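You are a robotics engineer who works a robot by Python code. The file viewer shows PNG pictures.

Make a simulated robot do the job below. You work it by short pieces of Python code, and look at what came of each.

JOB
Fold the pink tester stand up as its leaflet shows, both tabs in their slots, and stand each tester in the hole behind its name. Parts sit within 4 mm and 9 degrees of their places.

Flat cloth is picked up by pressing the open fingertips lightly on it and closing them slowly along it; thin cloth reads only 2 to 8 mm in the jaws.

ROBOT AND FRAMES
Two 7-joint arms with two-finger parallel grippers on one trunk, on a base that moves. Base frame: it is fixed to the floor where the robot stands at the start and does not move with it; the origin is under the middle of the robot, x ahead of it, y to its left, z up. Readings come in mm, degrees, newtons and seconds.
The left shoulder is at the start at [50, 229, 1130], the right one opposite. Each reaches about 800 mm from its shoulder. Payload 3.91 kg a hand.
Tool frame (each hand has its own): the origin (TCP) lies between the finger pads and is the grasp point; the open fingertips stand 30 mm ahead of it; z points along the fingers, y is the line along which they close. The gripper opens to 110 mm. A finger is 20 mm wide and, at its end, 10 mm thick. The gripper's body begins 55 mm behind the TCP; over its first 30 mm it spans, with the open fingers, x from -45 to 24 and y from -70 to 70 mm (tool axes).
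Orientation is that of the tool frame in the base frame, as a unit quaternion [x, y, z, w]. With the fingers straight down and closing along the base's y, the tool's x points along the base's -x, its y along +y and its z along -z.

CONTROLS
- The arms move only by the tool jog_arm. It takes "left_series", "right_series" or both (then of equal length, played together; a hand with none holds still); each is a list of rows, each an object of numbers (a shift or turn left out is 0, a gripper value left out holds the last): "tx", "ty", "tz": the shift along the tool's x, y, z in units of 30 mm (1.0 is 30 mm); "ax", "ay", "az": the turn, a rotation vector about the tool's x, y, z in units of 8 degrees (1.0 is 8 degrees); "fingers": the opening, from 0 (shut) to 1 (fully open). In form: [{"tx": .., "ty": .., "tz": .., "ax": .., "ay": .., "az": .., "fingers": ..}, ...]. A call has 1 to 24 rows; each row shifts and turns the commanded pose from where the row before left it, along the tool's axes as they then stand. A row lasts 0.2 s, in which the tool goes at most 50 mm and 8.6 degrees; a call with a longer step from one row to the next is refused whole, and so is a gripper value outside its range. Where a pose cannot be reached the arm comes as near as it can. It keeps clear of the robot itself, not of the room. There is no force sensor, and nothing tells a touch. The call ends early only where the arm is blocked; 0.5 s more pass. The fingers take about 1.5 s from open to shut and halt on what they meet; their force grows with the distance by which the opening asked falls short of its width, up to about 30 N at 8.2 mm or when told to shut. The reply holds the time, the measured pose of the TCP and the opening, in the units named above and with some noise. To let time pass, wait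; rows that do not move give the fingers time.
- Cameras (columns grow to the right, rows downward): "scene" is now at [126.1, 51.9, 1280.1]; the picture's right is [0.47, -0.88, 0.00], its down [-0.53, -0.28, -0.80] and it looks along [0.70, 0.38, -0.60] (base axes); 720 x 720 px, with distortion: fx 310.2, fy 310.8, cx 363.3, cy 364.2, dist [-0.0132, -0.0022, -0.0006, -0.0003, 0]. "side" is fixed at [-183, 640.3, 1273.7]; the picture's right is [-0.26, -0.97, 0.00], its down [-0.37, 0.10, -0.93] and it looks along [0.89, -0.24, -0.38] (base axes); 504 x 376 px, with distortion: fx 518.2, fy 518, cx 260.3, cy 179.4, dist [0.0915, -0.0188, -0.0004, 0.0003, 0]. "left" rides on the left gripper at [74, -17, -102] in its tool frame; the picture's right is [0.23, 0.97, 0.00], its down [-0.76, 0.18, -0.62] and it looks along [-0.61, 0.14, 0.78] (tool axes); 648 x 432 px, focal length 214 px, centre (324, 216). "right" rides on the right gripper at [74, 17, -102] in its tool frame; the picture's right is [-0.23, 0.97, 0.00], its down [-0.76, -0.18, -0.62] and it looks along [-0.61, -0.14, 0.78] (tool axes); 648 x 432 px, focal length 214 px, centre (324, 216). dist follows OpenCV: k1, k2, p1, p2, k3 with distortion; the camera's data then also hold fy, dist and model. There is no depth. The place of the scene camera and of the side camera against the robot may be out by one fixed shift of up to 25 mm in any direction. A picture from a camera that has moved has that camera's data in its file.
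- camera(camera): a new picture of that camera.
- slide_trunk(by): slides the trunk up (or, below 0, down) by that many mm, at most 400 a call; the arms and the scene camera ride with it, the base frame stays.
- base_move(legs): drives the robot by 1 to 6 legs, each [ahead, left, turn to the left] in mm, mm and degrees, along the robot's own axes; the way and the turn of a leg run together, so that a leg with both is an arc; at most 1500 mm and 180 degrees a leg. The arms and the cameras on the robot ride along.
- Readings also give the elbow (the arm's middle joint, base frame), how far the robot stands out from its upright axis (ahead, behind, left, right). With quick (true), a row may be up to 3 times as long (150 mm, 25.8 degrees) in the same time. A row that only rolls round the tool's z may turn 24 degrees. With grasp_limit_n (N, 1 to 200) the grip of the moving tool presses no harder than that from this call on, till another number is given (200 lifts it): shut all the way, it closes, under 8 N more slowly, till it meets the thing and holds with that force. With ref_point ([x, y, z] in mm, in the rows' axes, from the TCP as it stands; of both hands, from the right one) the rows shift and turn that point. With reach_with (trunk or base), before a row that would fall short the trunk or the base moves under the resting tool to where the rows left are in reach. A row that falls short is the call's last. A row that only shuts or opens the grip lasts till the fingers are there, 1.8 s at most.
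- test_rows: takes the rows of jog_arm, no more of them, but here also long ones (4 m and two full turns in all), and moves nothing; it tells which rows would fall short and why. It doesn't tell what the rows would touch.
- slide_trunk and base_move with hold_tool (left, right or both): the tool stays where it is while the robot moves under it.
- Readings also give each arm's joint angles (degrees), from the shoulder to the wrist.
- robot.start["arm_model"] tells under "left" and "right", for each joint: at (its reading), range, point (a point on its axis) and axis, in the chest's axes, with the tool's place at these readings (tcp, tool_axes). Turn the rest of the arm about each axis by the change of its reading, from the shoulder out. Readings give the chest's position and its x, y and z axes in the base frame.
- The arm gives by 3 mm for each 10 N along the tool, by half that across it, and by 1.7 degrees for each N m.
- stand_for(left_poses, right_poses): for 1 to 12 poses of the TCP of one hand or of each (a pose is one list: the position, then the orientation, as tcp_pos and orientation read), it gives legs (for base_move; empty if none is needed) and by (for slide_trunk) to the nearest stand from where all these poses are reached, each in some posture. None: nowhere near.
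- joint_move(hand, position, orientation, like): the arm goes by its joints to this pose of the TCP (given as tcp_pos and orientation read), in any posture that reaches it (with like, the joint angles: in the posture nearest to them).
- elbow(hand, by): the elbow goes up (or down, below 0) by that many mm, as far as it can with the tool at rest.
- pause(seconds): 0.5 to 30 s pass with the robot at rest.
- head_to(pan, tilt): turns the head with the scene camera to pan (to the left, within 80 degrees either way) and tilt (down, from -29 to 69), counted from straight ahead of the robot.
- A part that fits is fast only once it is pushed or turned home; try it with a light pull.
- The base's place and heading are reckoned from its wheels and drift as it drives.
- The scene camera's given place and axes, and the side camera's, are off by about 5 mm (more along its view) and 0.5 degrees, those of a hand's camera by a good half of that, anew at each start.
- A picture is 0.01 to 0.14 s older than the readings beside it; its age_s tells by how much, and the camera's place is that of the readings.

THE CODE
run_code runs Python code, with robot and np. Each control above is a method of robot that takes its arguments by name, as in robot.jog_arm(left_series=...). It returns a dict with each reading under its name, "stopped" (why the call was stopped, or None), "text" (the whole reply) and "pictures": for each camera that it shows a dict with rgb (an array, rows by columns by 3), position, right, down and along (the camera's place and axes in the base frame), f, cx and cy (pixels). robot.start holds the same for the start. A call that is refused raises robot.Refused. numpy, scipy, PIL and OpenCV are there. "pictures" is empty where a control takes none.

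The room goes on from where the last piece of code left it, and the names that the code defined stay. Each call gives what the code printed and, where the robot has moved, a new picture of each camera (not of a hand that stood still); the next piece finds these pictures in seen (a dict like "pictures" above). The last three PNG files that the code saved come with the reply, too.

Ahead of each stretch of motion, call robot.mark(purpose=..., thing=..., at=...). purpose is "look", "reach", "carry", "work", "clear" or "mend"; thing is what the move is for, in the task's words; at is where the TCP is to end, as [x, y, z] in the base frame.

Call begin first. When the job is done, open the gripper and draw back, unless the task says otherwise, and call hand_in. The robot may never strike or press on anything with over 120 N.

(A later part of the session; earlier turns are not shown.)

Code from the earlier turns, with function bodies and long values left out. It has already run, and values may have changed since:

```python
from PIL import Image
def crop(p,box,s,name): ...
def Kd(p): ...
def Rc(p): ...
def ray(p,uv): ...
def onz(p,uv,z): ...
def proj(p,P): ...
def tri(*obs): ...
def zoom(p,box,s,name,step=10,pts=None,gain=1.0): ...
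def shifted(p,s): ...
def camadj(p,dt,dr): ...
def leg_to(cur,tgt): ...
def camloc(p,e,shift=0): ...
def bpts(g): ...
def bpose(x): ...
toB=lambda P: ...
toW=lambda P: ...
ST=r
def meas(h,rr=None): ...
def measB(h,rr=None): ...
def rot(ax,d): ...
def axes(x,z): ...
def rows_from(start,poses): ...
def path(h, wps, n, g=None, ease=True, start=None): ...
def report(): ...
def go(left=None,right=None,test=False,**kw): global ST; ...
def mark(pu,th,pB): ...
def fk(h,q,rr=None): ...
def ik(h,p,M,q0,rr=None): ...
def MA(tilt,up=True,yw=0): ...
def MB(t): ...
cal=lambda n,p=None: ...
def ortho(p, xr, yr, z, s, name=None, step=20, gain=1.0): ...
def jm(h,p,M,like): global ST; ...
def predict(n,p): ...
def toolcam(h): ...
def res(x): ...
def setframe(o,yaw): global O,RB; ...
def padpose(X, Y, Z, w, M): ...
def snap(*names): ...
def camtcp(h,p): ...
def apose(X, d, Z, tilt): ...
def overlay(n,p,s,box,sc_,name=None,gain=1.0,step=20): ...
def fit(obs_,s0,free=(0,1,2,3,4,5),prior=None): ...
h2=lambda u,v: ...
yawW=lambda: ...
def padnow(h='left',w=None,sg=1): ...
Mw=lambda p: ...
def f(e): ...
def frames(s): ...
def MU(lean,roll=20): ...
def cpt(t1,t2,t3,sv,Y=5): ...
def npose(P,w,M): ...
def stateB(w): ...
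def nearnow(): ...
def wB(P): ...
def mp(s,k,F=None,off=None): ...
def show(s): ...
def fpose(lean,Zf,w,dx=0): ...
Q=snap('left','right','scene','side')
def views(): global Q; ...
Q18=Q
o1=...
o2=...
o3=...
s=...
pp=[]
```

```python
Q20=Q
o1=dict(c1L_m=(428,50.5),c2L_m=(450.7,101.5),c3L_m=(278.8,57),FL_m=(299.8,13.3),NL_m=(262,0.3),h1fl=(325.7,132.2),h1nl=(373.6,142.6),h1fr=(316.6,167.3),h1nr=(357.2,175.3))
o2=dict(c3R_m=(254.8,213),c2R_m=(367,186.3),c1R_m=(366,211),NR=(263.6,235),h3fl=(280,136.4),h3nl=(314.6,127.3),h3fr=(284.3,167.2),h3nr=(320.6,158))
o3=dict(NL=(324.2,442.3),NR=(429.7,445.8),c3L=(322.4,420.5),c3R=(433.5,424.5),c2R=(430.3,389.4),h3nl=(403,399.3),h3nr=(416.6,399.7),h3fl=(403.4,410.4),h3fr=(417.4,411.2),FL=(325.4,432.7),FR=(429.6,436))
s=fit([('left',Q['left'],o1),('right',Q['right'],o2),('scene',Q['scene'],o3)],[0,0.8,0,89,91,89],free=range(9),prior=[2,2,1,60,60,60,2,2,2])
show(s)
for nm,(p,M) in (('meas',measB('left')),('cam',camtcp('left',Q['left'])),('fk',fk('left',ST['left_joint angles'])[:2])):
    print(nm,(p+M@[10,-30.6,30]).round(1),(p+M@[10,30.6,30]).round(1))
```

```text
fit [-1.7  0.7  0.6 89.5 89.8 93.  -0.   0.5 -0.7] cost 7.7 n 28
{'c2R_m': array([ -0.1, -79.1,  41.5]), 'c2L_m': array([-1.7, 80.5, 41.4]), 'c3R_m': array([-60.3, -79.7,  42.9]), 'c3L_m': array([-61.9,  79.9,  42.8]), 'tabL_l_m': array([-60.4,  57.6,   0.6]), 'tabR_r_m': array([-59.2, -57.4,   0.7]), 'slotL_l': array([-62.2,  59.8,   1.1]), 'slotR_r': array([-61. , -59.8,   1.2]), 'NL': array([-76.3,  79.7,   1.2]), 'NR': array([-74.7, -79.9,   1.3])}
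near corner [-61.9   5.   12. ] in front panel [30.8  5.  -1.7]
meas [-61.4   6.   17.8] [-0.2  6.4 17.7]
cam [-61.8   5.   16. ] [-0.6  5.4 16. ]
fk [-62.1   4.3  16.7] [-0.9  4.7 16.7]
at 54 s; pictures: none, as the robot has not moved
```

```python
pp=[]
for lean,Zf,dx,wc in ((0.6,15.3,-1.3,None),(1.6,16.9,-1.6,58.8),(1.8,16.9,-1.7,None),(1.6,16.9,-1.7,None),(0.6,16.8,-1.7,None),(-0.6,16.6,-1.7,None),(-1.6,16.0,-1.7,None),(-2.0,15.4,-1.7,None)):
    p,M=fpose(lean,Zf,62,dx);pp.append((p,M,wc))
mark('mend','pink tester stand: tabs into their slots',pp[-1][0])
go(left=pp,grasp_limit_n=25)
views()
```

```text
left tcp [-31.8   6.1  47.2] tip [-31.1  -4.2  19. ] err [1.6 0.2 1.3] [-0.   0.6  0.3] w 61.7 q [71.3, 30.0, -89.4, 114.0, 71.8, -68.4, -4.4] elb [-77. 366. 238.]
right tcp [-27.6 -80.9  26.6] tip [-26.5 -56.2   9.6] err [-0.9 -0.2  3.7] [ 0.5 -0.4  0. ] w 18.2 q [54.1, 55.6, -84.0, 111.1, -69.1, 34.1, -62.4] elb [-207. -469.  218.]
at 55 s; pictures: scene, side, a.png, b.png, c.png
```

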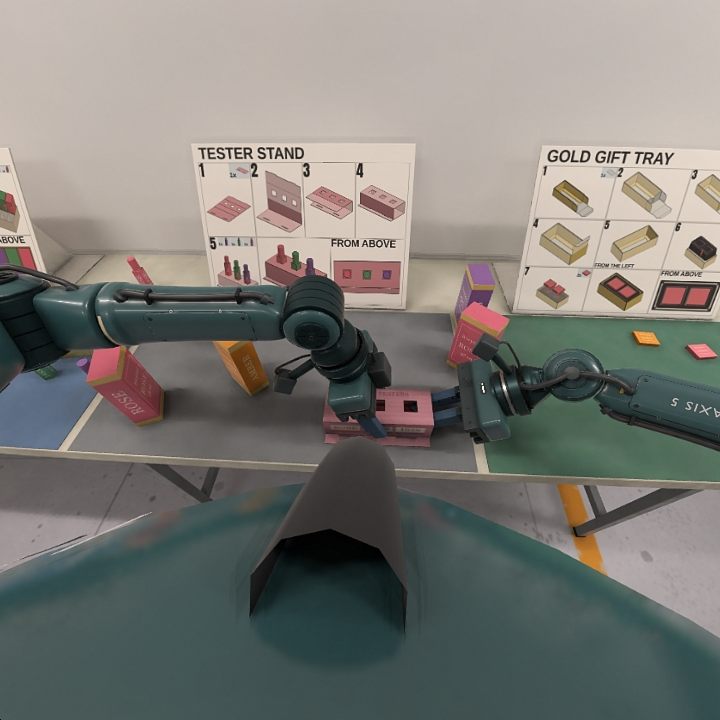

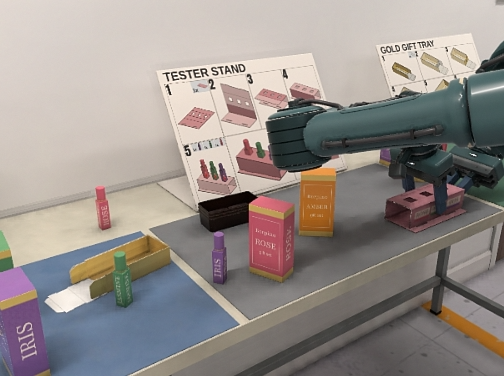

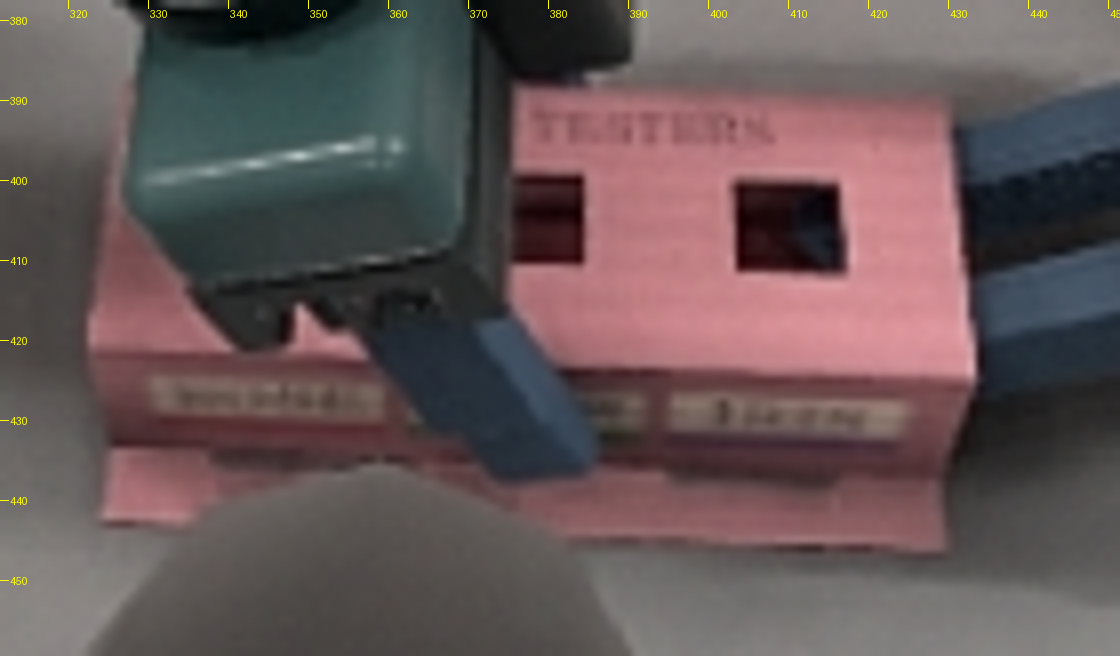

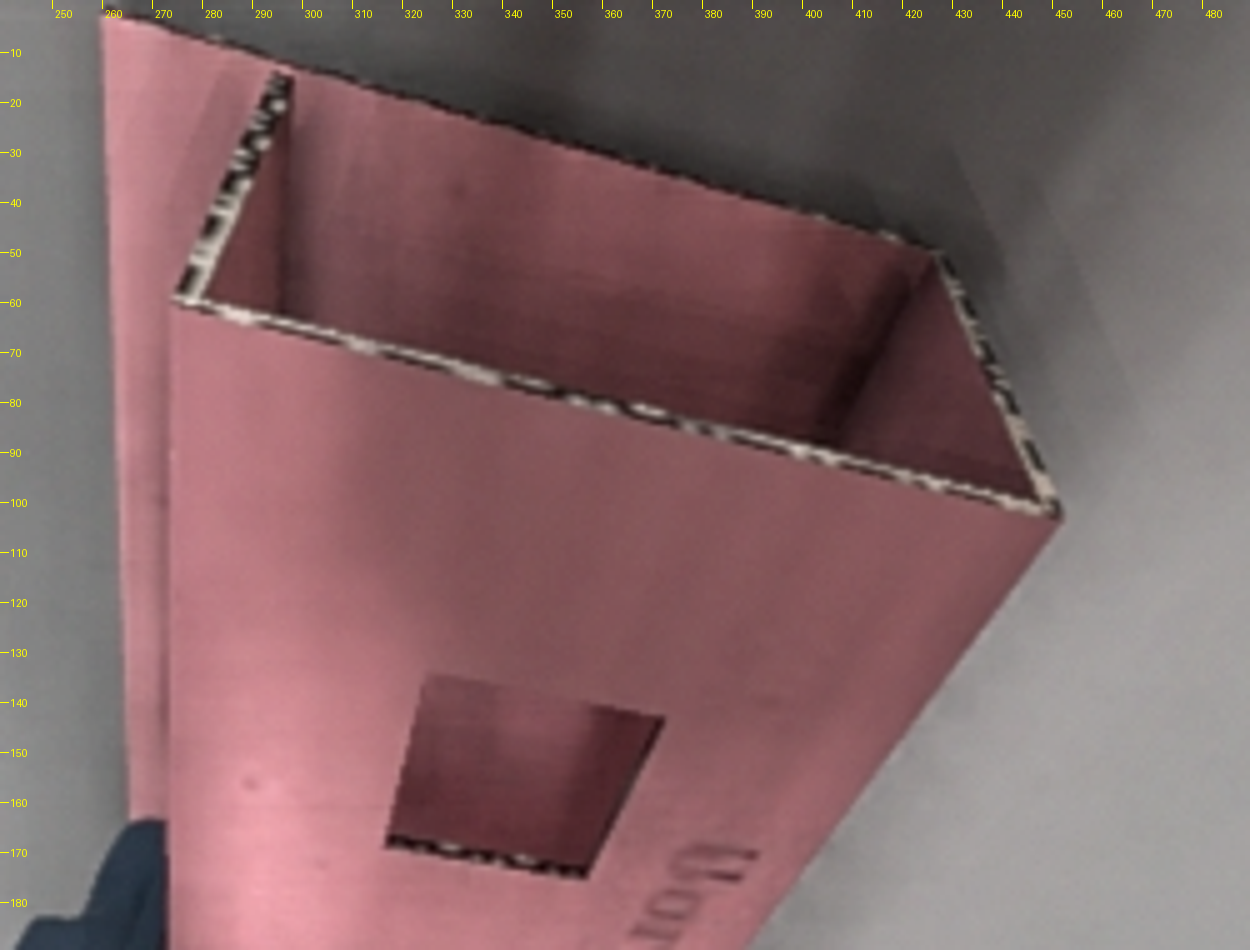

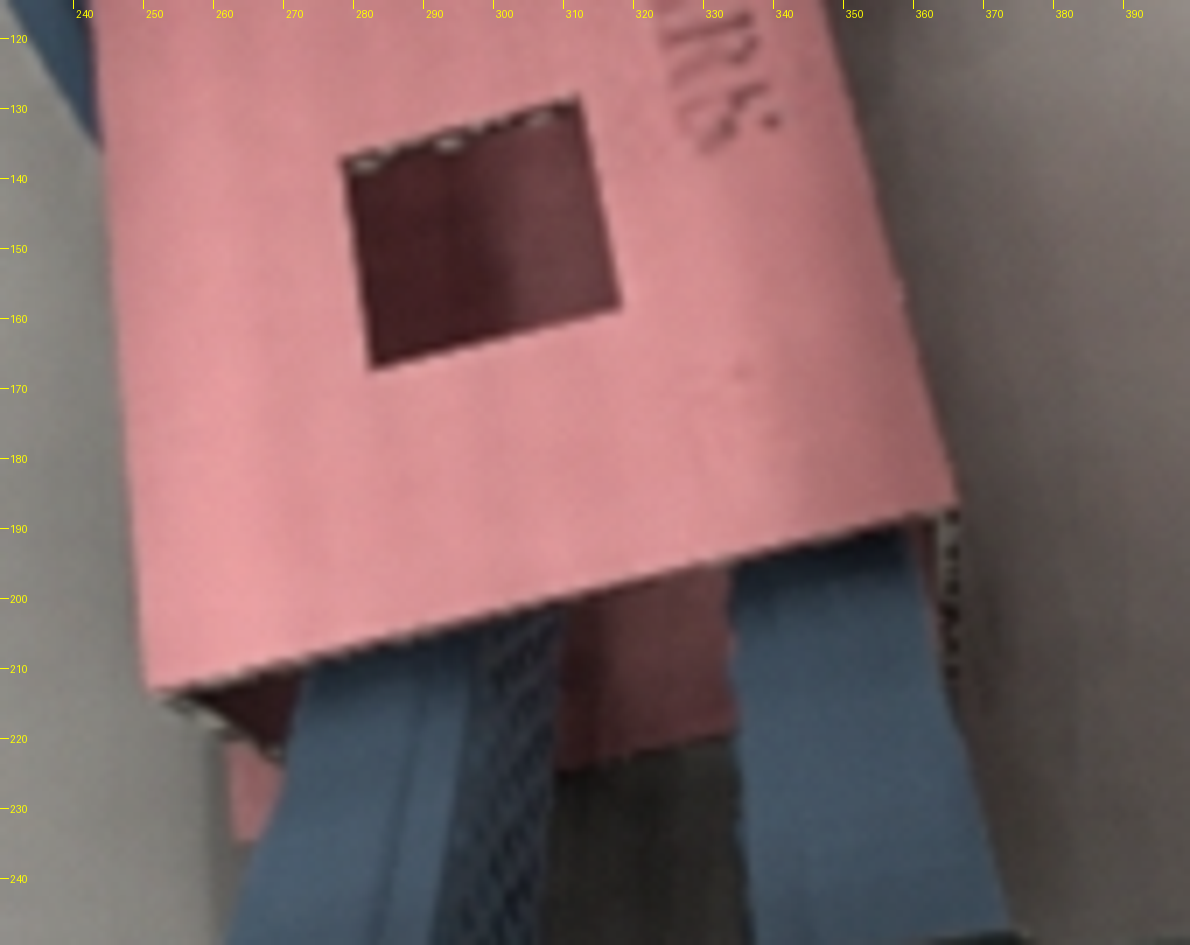

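```python
Q21=Q
def side_by(ims,name):
    W=sum(i.width for i in ims);o=Image.new('RGB',(W,ims[0].height));x=0
    for i in ims:o.paste(i,(x,0));x+=i.width
    o.save(name)
side_by([zoom(q['left'],(255,0,315,45),8,None,gain=1.4) for q in(Q18,Q20,Q21)],'a.png')
side_by([zoom(q['scene'],(388,422,436,452),10,None,gain=1.4) for q in(Q18,Q20,Q21)],'b.png')
o1=dict(c1L_m=(427.3,50.3),c2L_m=(450,101.7),c3L_m=(276.8,59.7),FL_m=(295.8,14),NL_m=(260,2.5),h1nl=(372.6,142.8),h1fr=(316.2,169.3),h1nr=(356.8,175.4))
o2=dict(c3R_m=(252.6,213.7),c2R_m=(365,187.5),c1R_m=(365.3,211),NR=(263.2,235),h3fl=(277.8,136.7),h3nl=(312.4,127.8),h3fr=(282.3,167.6),h3nr=(318.6,158.6))
o3=dict(NL=(324.2,442.5),NR=(429.7,446),c3L=(322.4,421.3),c3R=(433.5,425),c2R=(430.3,390),h3nl=(403,400),h3nr=(416.6,400.4),h3fl=(403.4,411),h3fr=(417.4,411.5),FL=(325.2,433.3),FR=(429.6,436.8))
s=fit([('left',Q['left'],o1),('right',Q['right'],o2),('scene',Q['scene'],o3)],[0,0.8,0,89,91,89],free=range(9),prior=[2,2,1,60,60,60,2,2,2])
show(s)
```

```text
fit [-1.3  0.7  0.6 90.9 88.4 92.8  0.1  0.7 -0.5] cost 7.2 n 27
{'c2R_m': array([ -0.6, -79.1,  41.6]), 'c2L_m': array([-2.2, 80.5, 41.8]), 'c3R_m': array([-60.8, -79.7,  43. ]), 'c3L_m': array([-62.4,  79.9,  43.3]), 'tabL_l_m': array([-61.1,  57.6,   1. ]), 'tabR_r_m': array([-59.9, -57.3,   0.9]), 'slotL_l': array([-61.7,  59.9,   1.6]), 'slotR_r': array([-60.6, -59.7,   1.5]), 'NL': array([-75.8,  79.8,   1.8]), 'NR': array([-74.3, -79.8,   1.6])}
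near corner [-63.1   5.   13.3] in front panel [29.8  4.9 -2.3]
at 55 s; pictures: a.png, b.png
```

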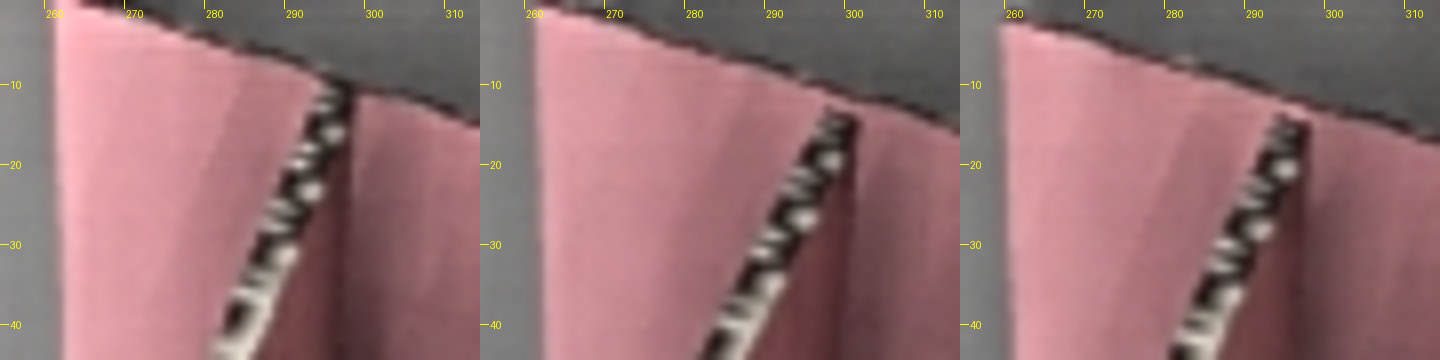

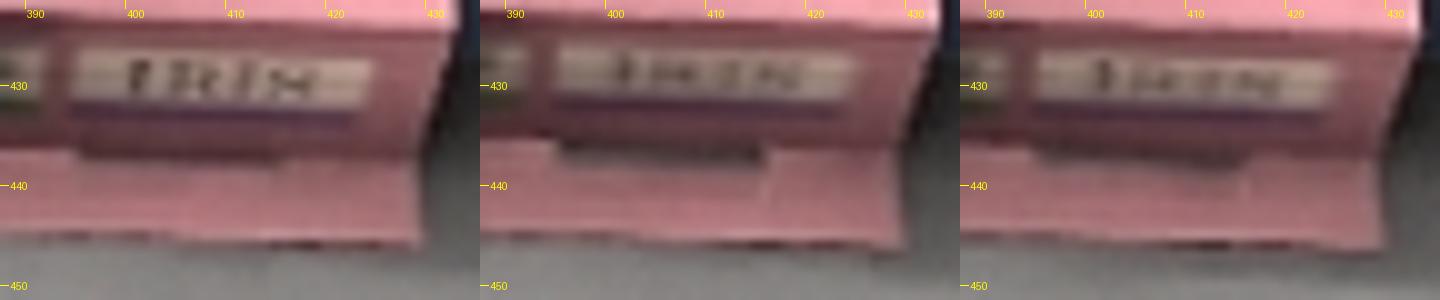

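```python
pp=[]
for lean,Zf,dx in ((-0.6,16.6,-1.8),(-0.2,16.9,-1.9),(-0.2,16.9,-2.0),(-0.3,16.2,-2.0),(-0.4,15.2,-2.0),(-0.5,14.2,-2.0),(-0.6,13.4,-2.0)):
    p,M=fpose(lean,Zf,62,dx);pp.append((p,M,None))
go(left=pp,grasp_limit_n=5)
views()
side_by([zoom(q['left'],(255,0,315,45),8,None,gain=1.4) for q in(Q18,Q21,Q)],'c.png')
```

```text
left tcp [-31.3   6.1  46.9] tip [-30.9  -4.2  18.7] err [1.2 0.2 2.2] [-0.2 -0.2  0.3] w 62.1 q [71.1, 30.0, -89.2, 113.5, 72.5, -68.4, -5.0] elb [-79. 367. 237.]
right tcp [-27.6 -80.9  26.6] tip [-26.5 -56.2   9.6] err [-0.9 -0.2  3.7] [ 0.5 -0.4  0. ] w 18.2 q [54.1, 55.5, -84.0, 111.1, -69.1, 34.1, -62.4] elb [-207. -469.  218.]
at 57 s; pictures: scene, side, a.png, b.png, c.png
```

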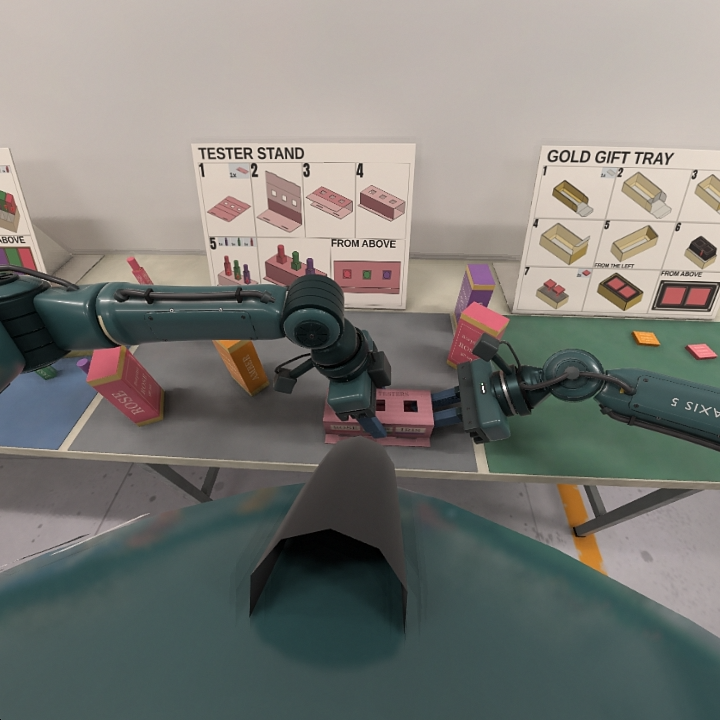

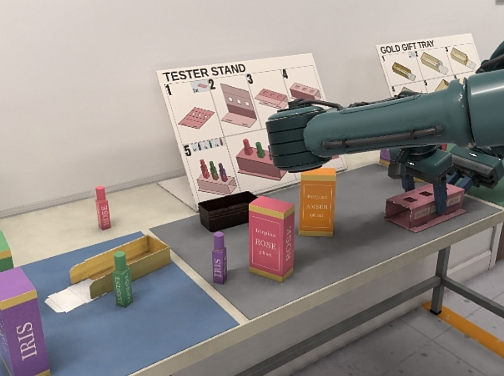

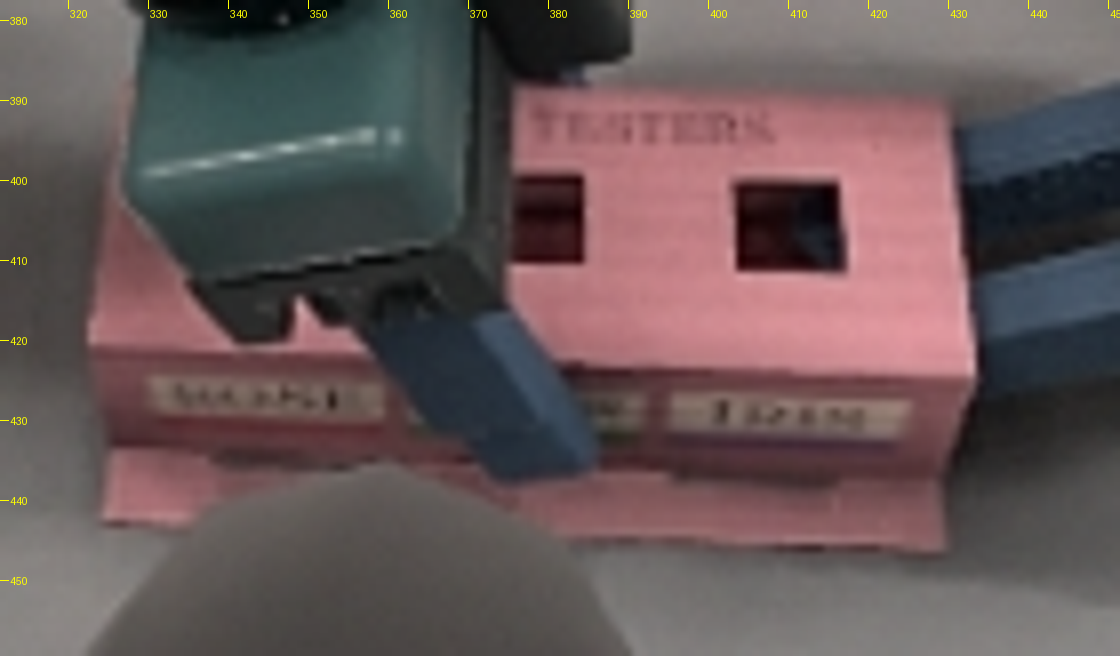

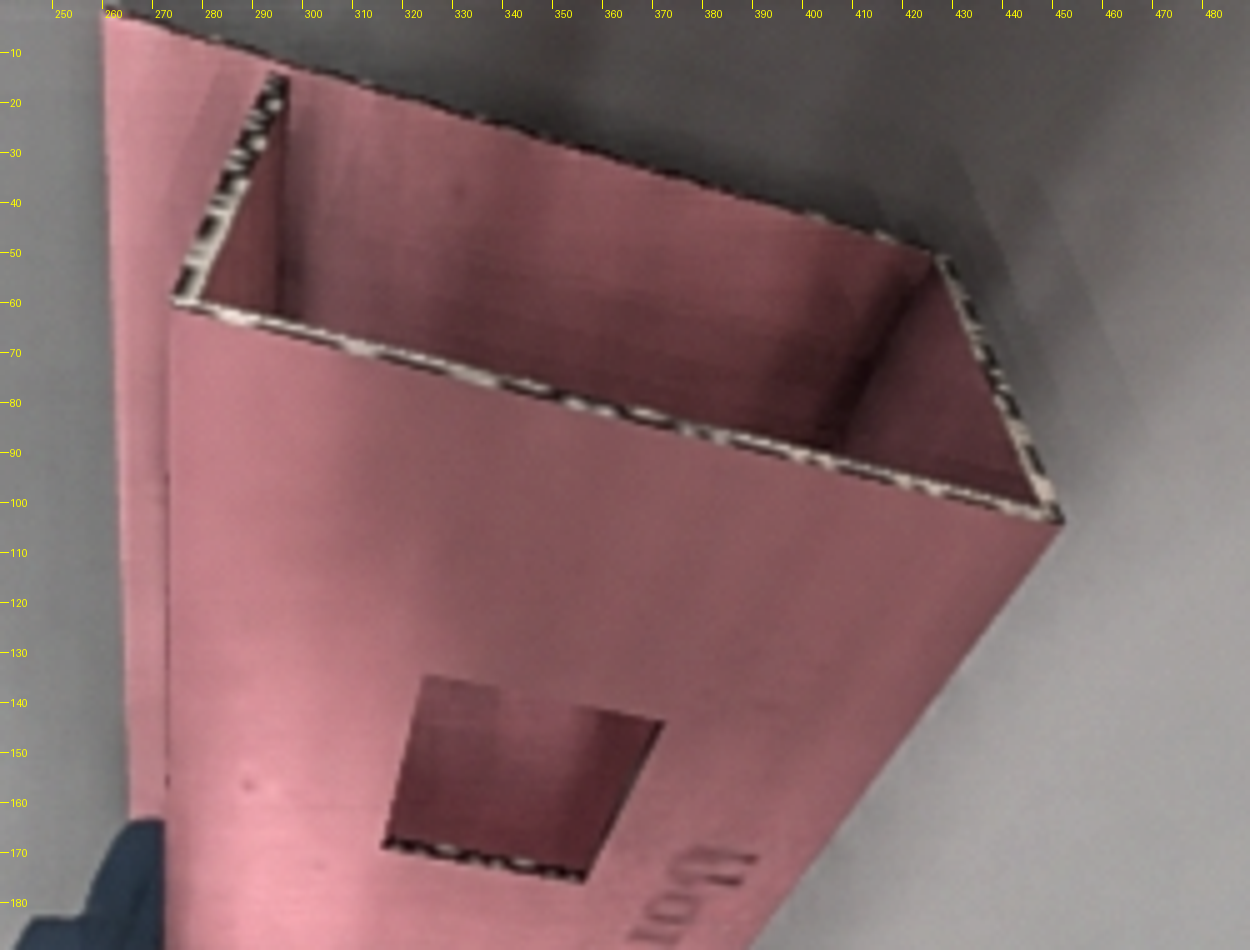

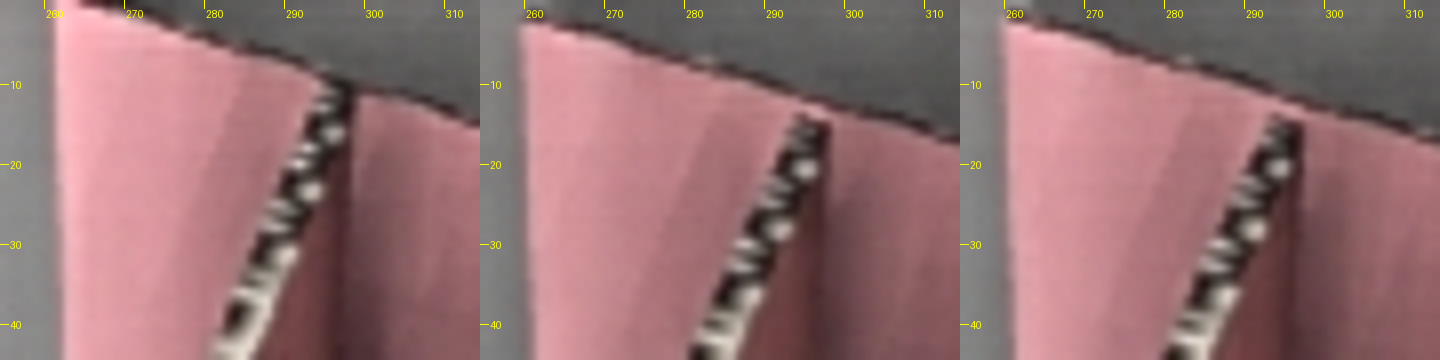

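```python
Q22=Q
pp=[]
for lean,Zf,dx in ((-1.3,14.4,-1.9),(-2.2,14.8,-1.8),(-3.0,14.9,-1.7),(-3.7,14.9,-1.6)):
    p,M=fpose(lean,Zf,62,dx);pp.append((p,M,None))
go(left=pp)
views()
side_by([zoom(q['left'],(255,0,315,45),8,None,gain=1.4) for q in(Q18,Q22,Q)],'a.png')
```

```text
left tcp [-31.7   6.5  46.1] tip [-30.   -3.9  18. ] err [2.9 0.6 1.6] [-0.2  0.4  0.3] w 62.2 q [71.0, 30.3, -89.9, 115.3, 68.8, -68.2, -3.0] elb [-79. 372. 240.]
right tcp [-27.6 -80.9  26.6] tip [-26.5 -56.2   9.6] err [-0.9 -0.2  3.7] [ 0.5 -0.4  0. ] w 18.3 q [54.1, 55.6, -84.0, 111.1, -69.1, 34.1, -62.4] elb [-207. -469.  218.]
at 58 s; pictures: scene, side, b.png, c.png, a.png
```

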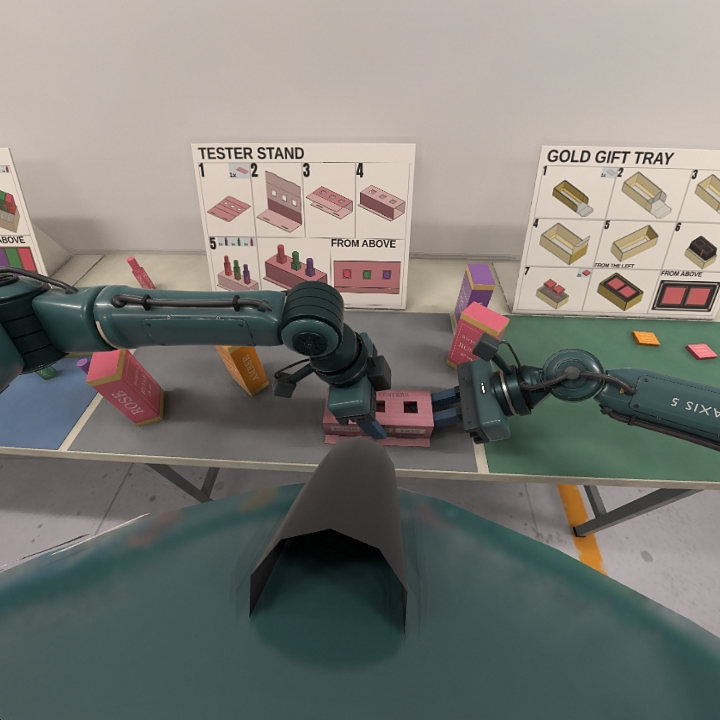

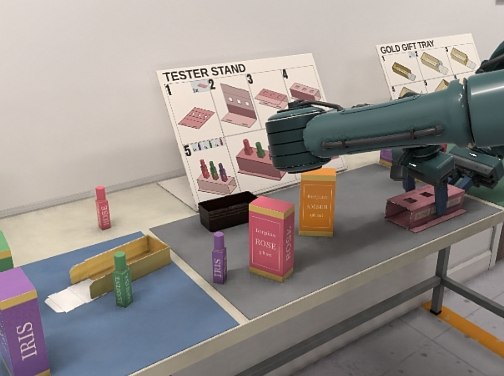

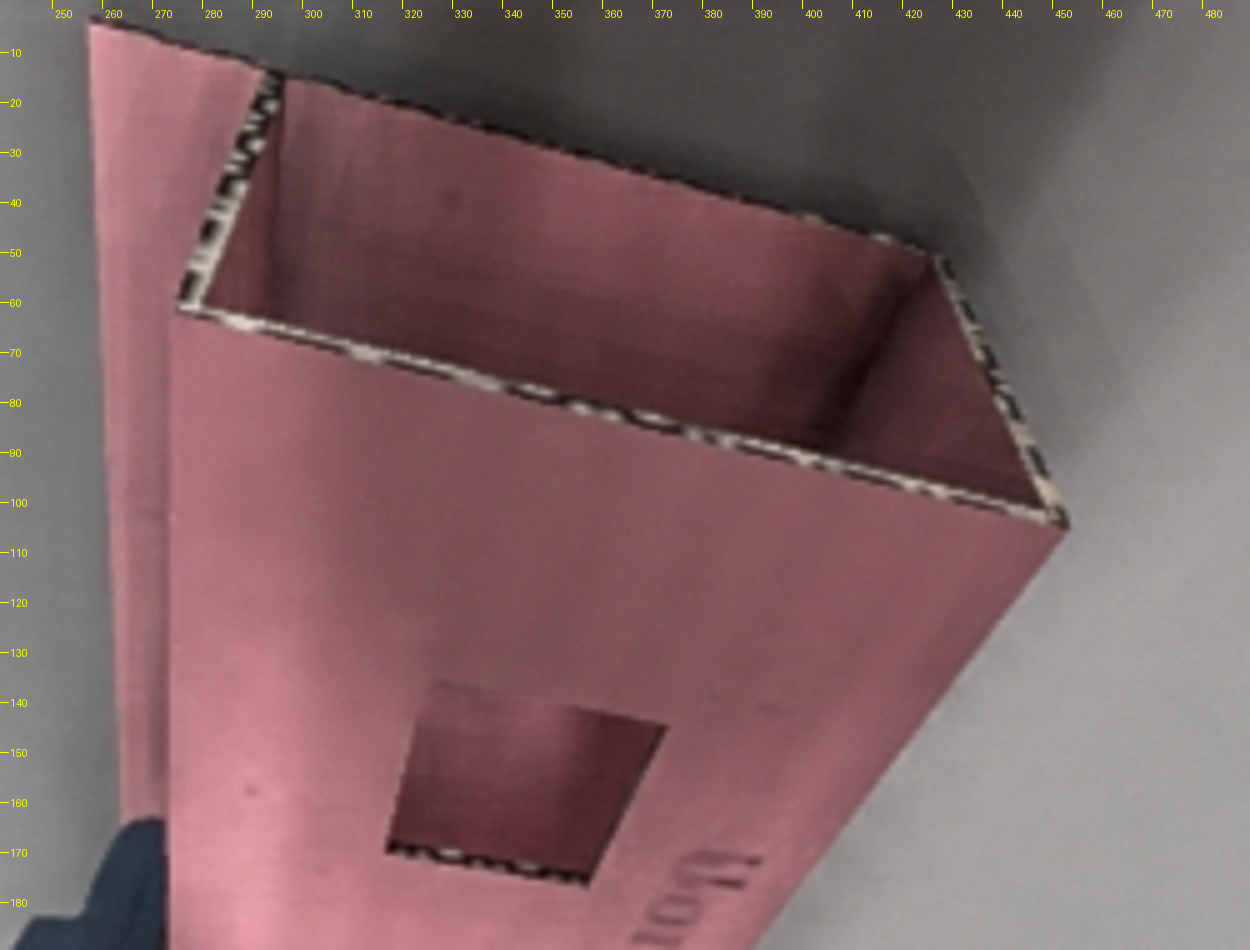

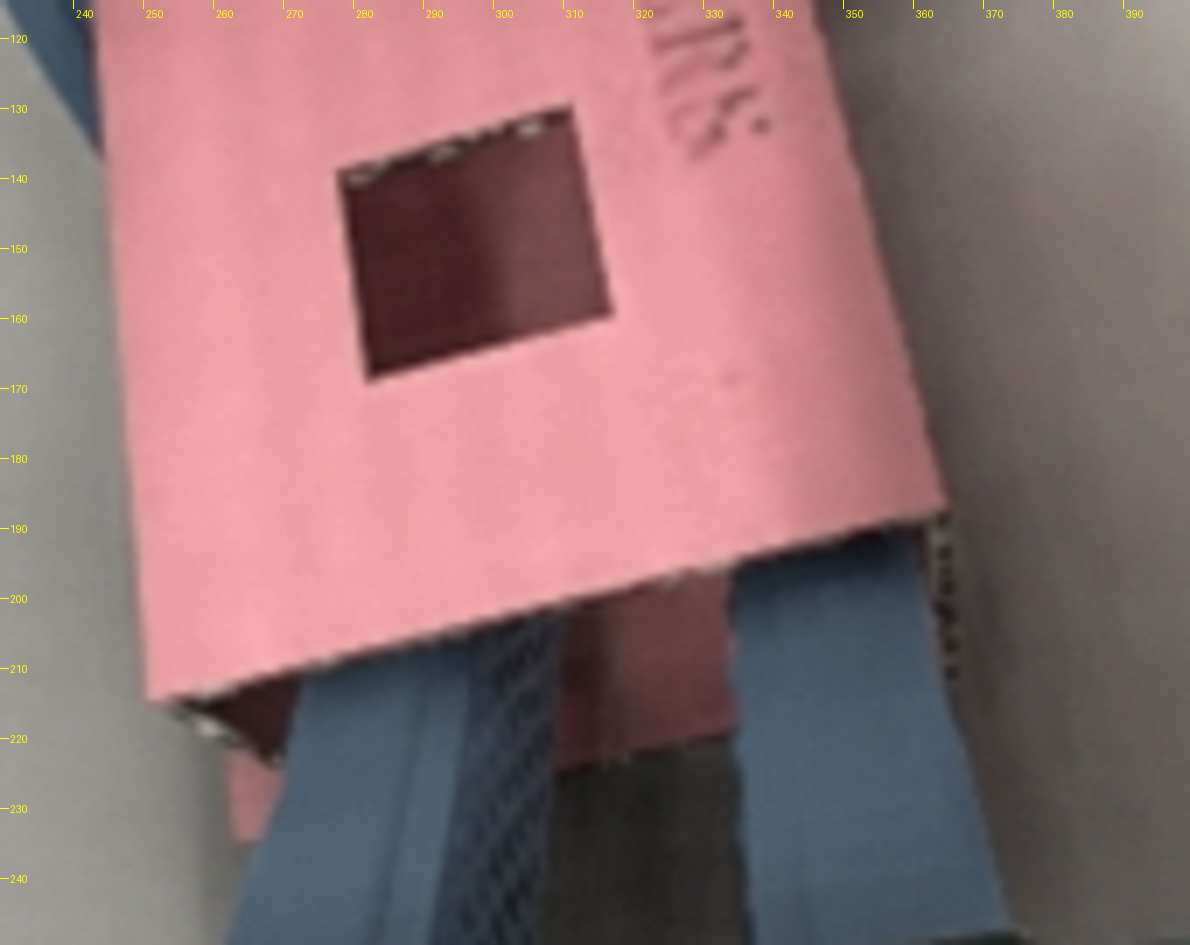

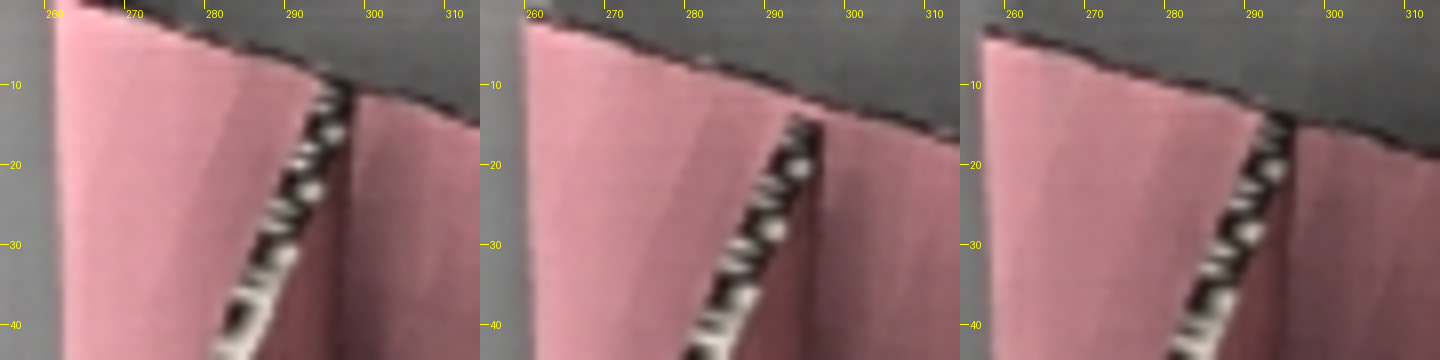

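```python
Q23=Q
mark('work','pink tester stand: press the tabs home',fpose(-1.3,5.5,62,-1.2)[0])
pp=[]
for lean,Zf,dx in ((-3.5,13.0,-1.0),(-2.5,11.8,-1.1),(-1.5,10.7,-1.2),(-0.6,9.8,-1.3)):
    p,M=fpose(lean,Zf,62,dx);pp.append((p,M,None))
go(left=pp)
Qa=snap('left')
pp=[]
for lean,Zf,dx,wc in ((-0.65,9.6,-1.3,52),(-0.7,9.3,-1.3,None),(-0.9,8.2,-1.3,None),(-1.2,6.8,-1.3,None),(-1.4,5.8,-1.3,None),(-1.4,5.8,-1.3,None)):
    p,M=fpose(lean,Zf,62,dx);pp.append((p,M,wc))
go(left=pp,grasp_limit_n=22)
views()
side_by([zoom(q['left'],(255,0,315,45),8,None,gain=1.4) for q in(Q23,Qa,Q)],'c.png')
```

```text
left tcp [-32.6   5.7  45.2] tip [-32.1  -4.7  17.1] err [-0.7 -0.1  4.1] [-0.4 -0.3  0.1] w 62.2 q [70.7, 30.0, -89.4, 113.4, 72.0, -68.1, -5.1] elb [-79. 367. 239.]
right tcp [-27.9 -80.9  26.6] tip [-26.7 -56.2   9.6] err [-1.2 -0.1  3.7] [ 0.5 -0.4 -0.1] w 18.2 q [54.1, 55.5, -84.0, 111.1, -69.1, 34.1, -62.4] elb [-207. -469.  218.]
left tcp [-32.5   5.6  44.8] tip [-31.8  -4.8  16.7] err [-0.2 -0.3  8.1] [-0.3 -0.   0.1] w 61.5 q [70.6, 30.0, -89.5, 113.6, 71.3, -68.1, -4.9] elb [-79. 367. 239.]
right tcp [-28.  -80.9  26.6] tip [-26.8 -56.1   9.6] err [-1.3 -0.1  3.7] [ 0.5 -0.4 -0.1] w 18.2 q [54.1, 55.5, -84.0, 111.1, -69.1, 34.1, -62.4] elb [-207. -469.  218.]
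at 61 s; pictures: scene, side, a.png, b.png, c.png
```

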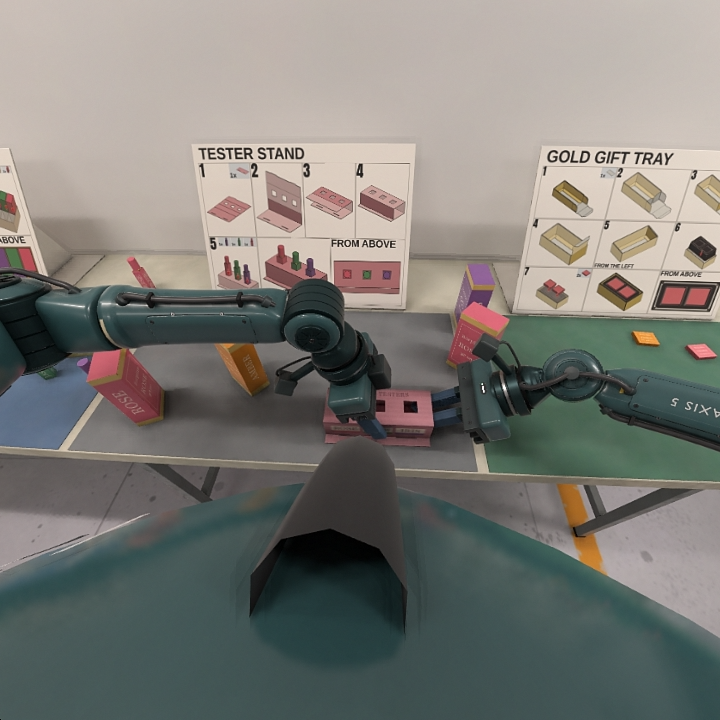

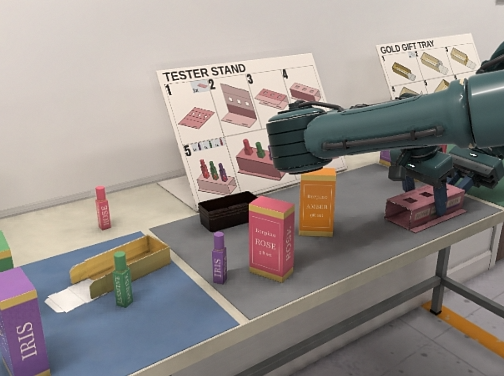

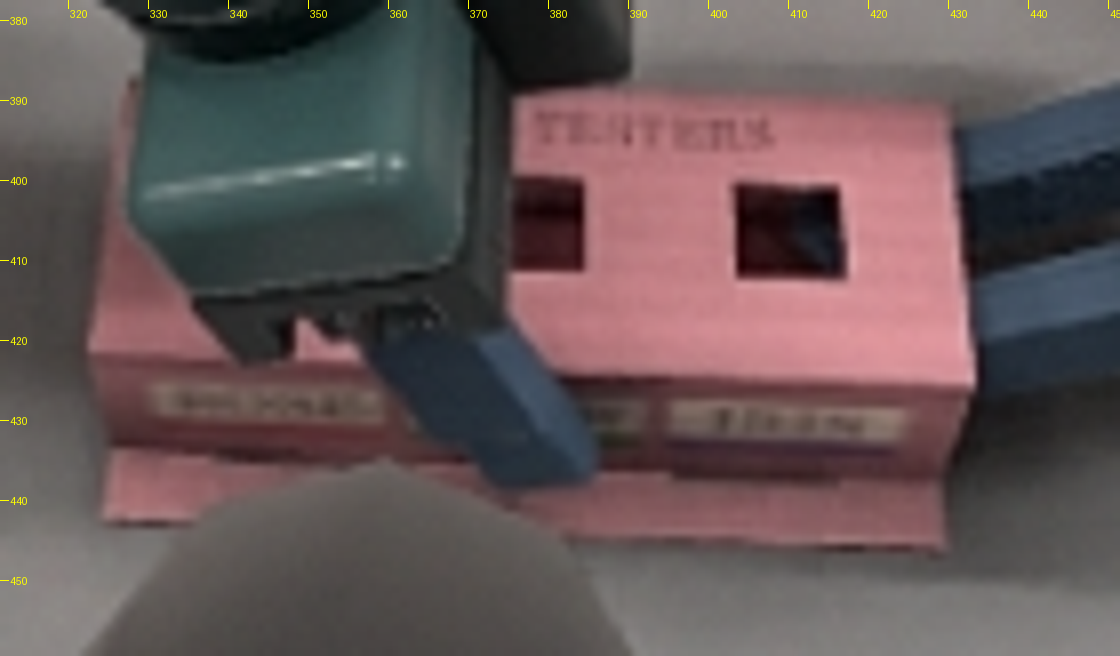

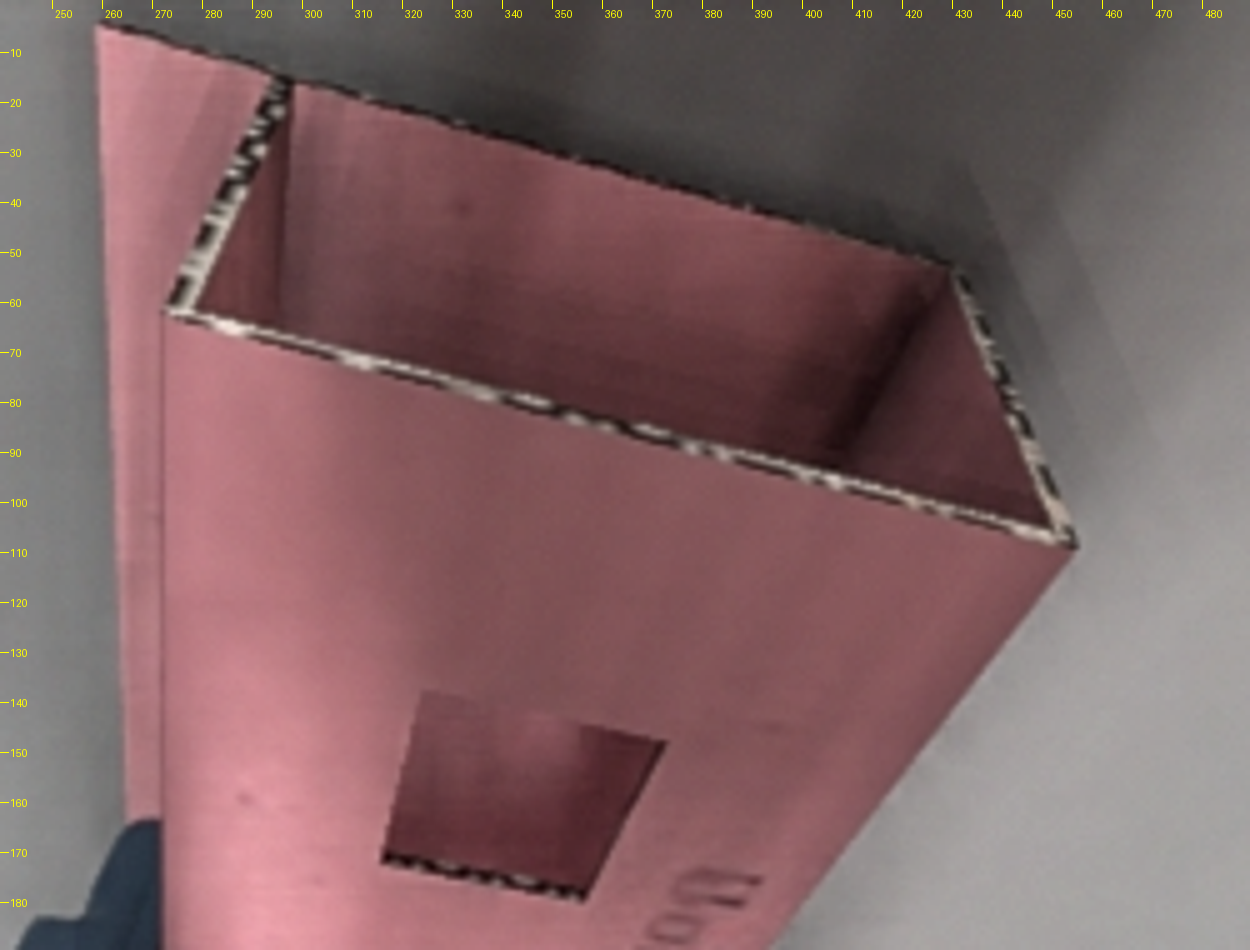

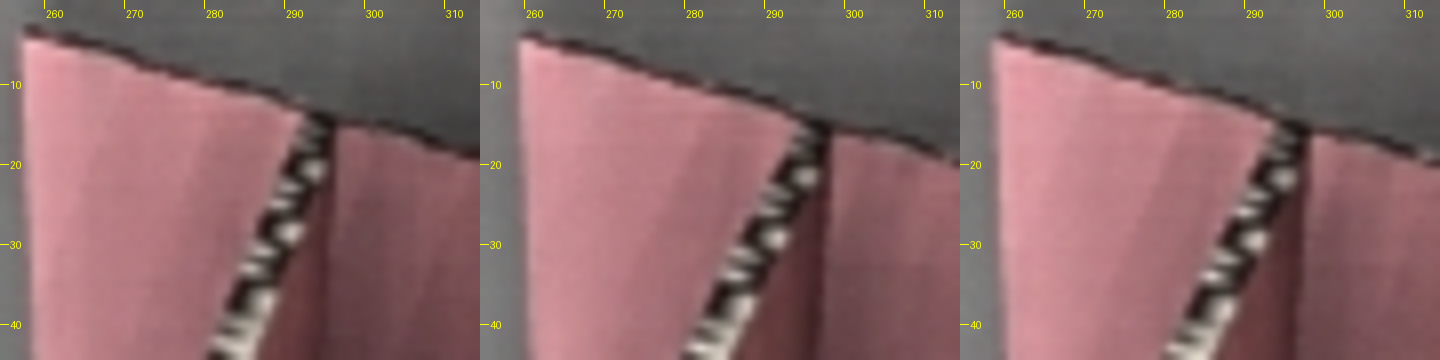

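```python
Q24=Q
pp=[]
for lean,Zf,dx,wc in ((-2.1,6.2,-1.0,None),(-2.3,6.2,-0.9,None),(-2.3,6.2,-0.9,None),(-1.9,9.5,-1.1,None),(-1.6,12.5,-1.3,None),(-1.4,13.3,-1.3,None),(-1.4,13.4,-1.3,65),(-1.0,13.6,-1.3,71),(-1.0,13.6,-1.3,None),(-1.0,13.6,-1.3,None)):
    p,M=fpose(lean,Zf,62,dx);pp.append((p,M,wc))
go(left=pp)
views()
```

```text
left tcp [-30.9   6.4  45.2] tip [-30.4  -3.9  17. ] err [1.3 0.5 0.5] [-0.1  0.   0. ] w 70.9 q [70.8, 29.9, -89.2, 113.4, 72.0, -68.5, -5.1] elb [-76. 369. 237.]
right tcp [-27.6 -80.9  26.6] tip [-26.4 -56.2   9.7] err [-0.9 -0.2  3.7] [ 0.6 -0.4 -0.2] w 18.3 q [54.1, 55.6, -84.0, 111.1, -69.1, 34.1, -62.4] elb [-207. -469.  218.]
at 63 s; pictures: scene, left, side, a.png, b.png, c.png
```

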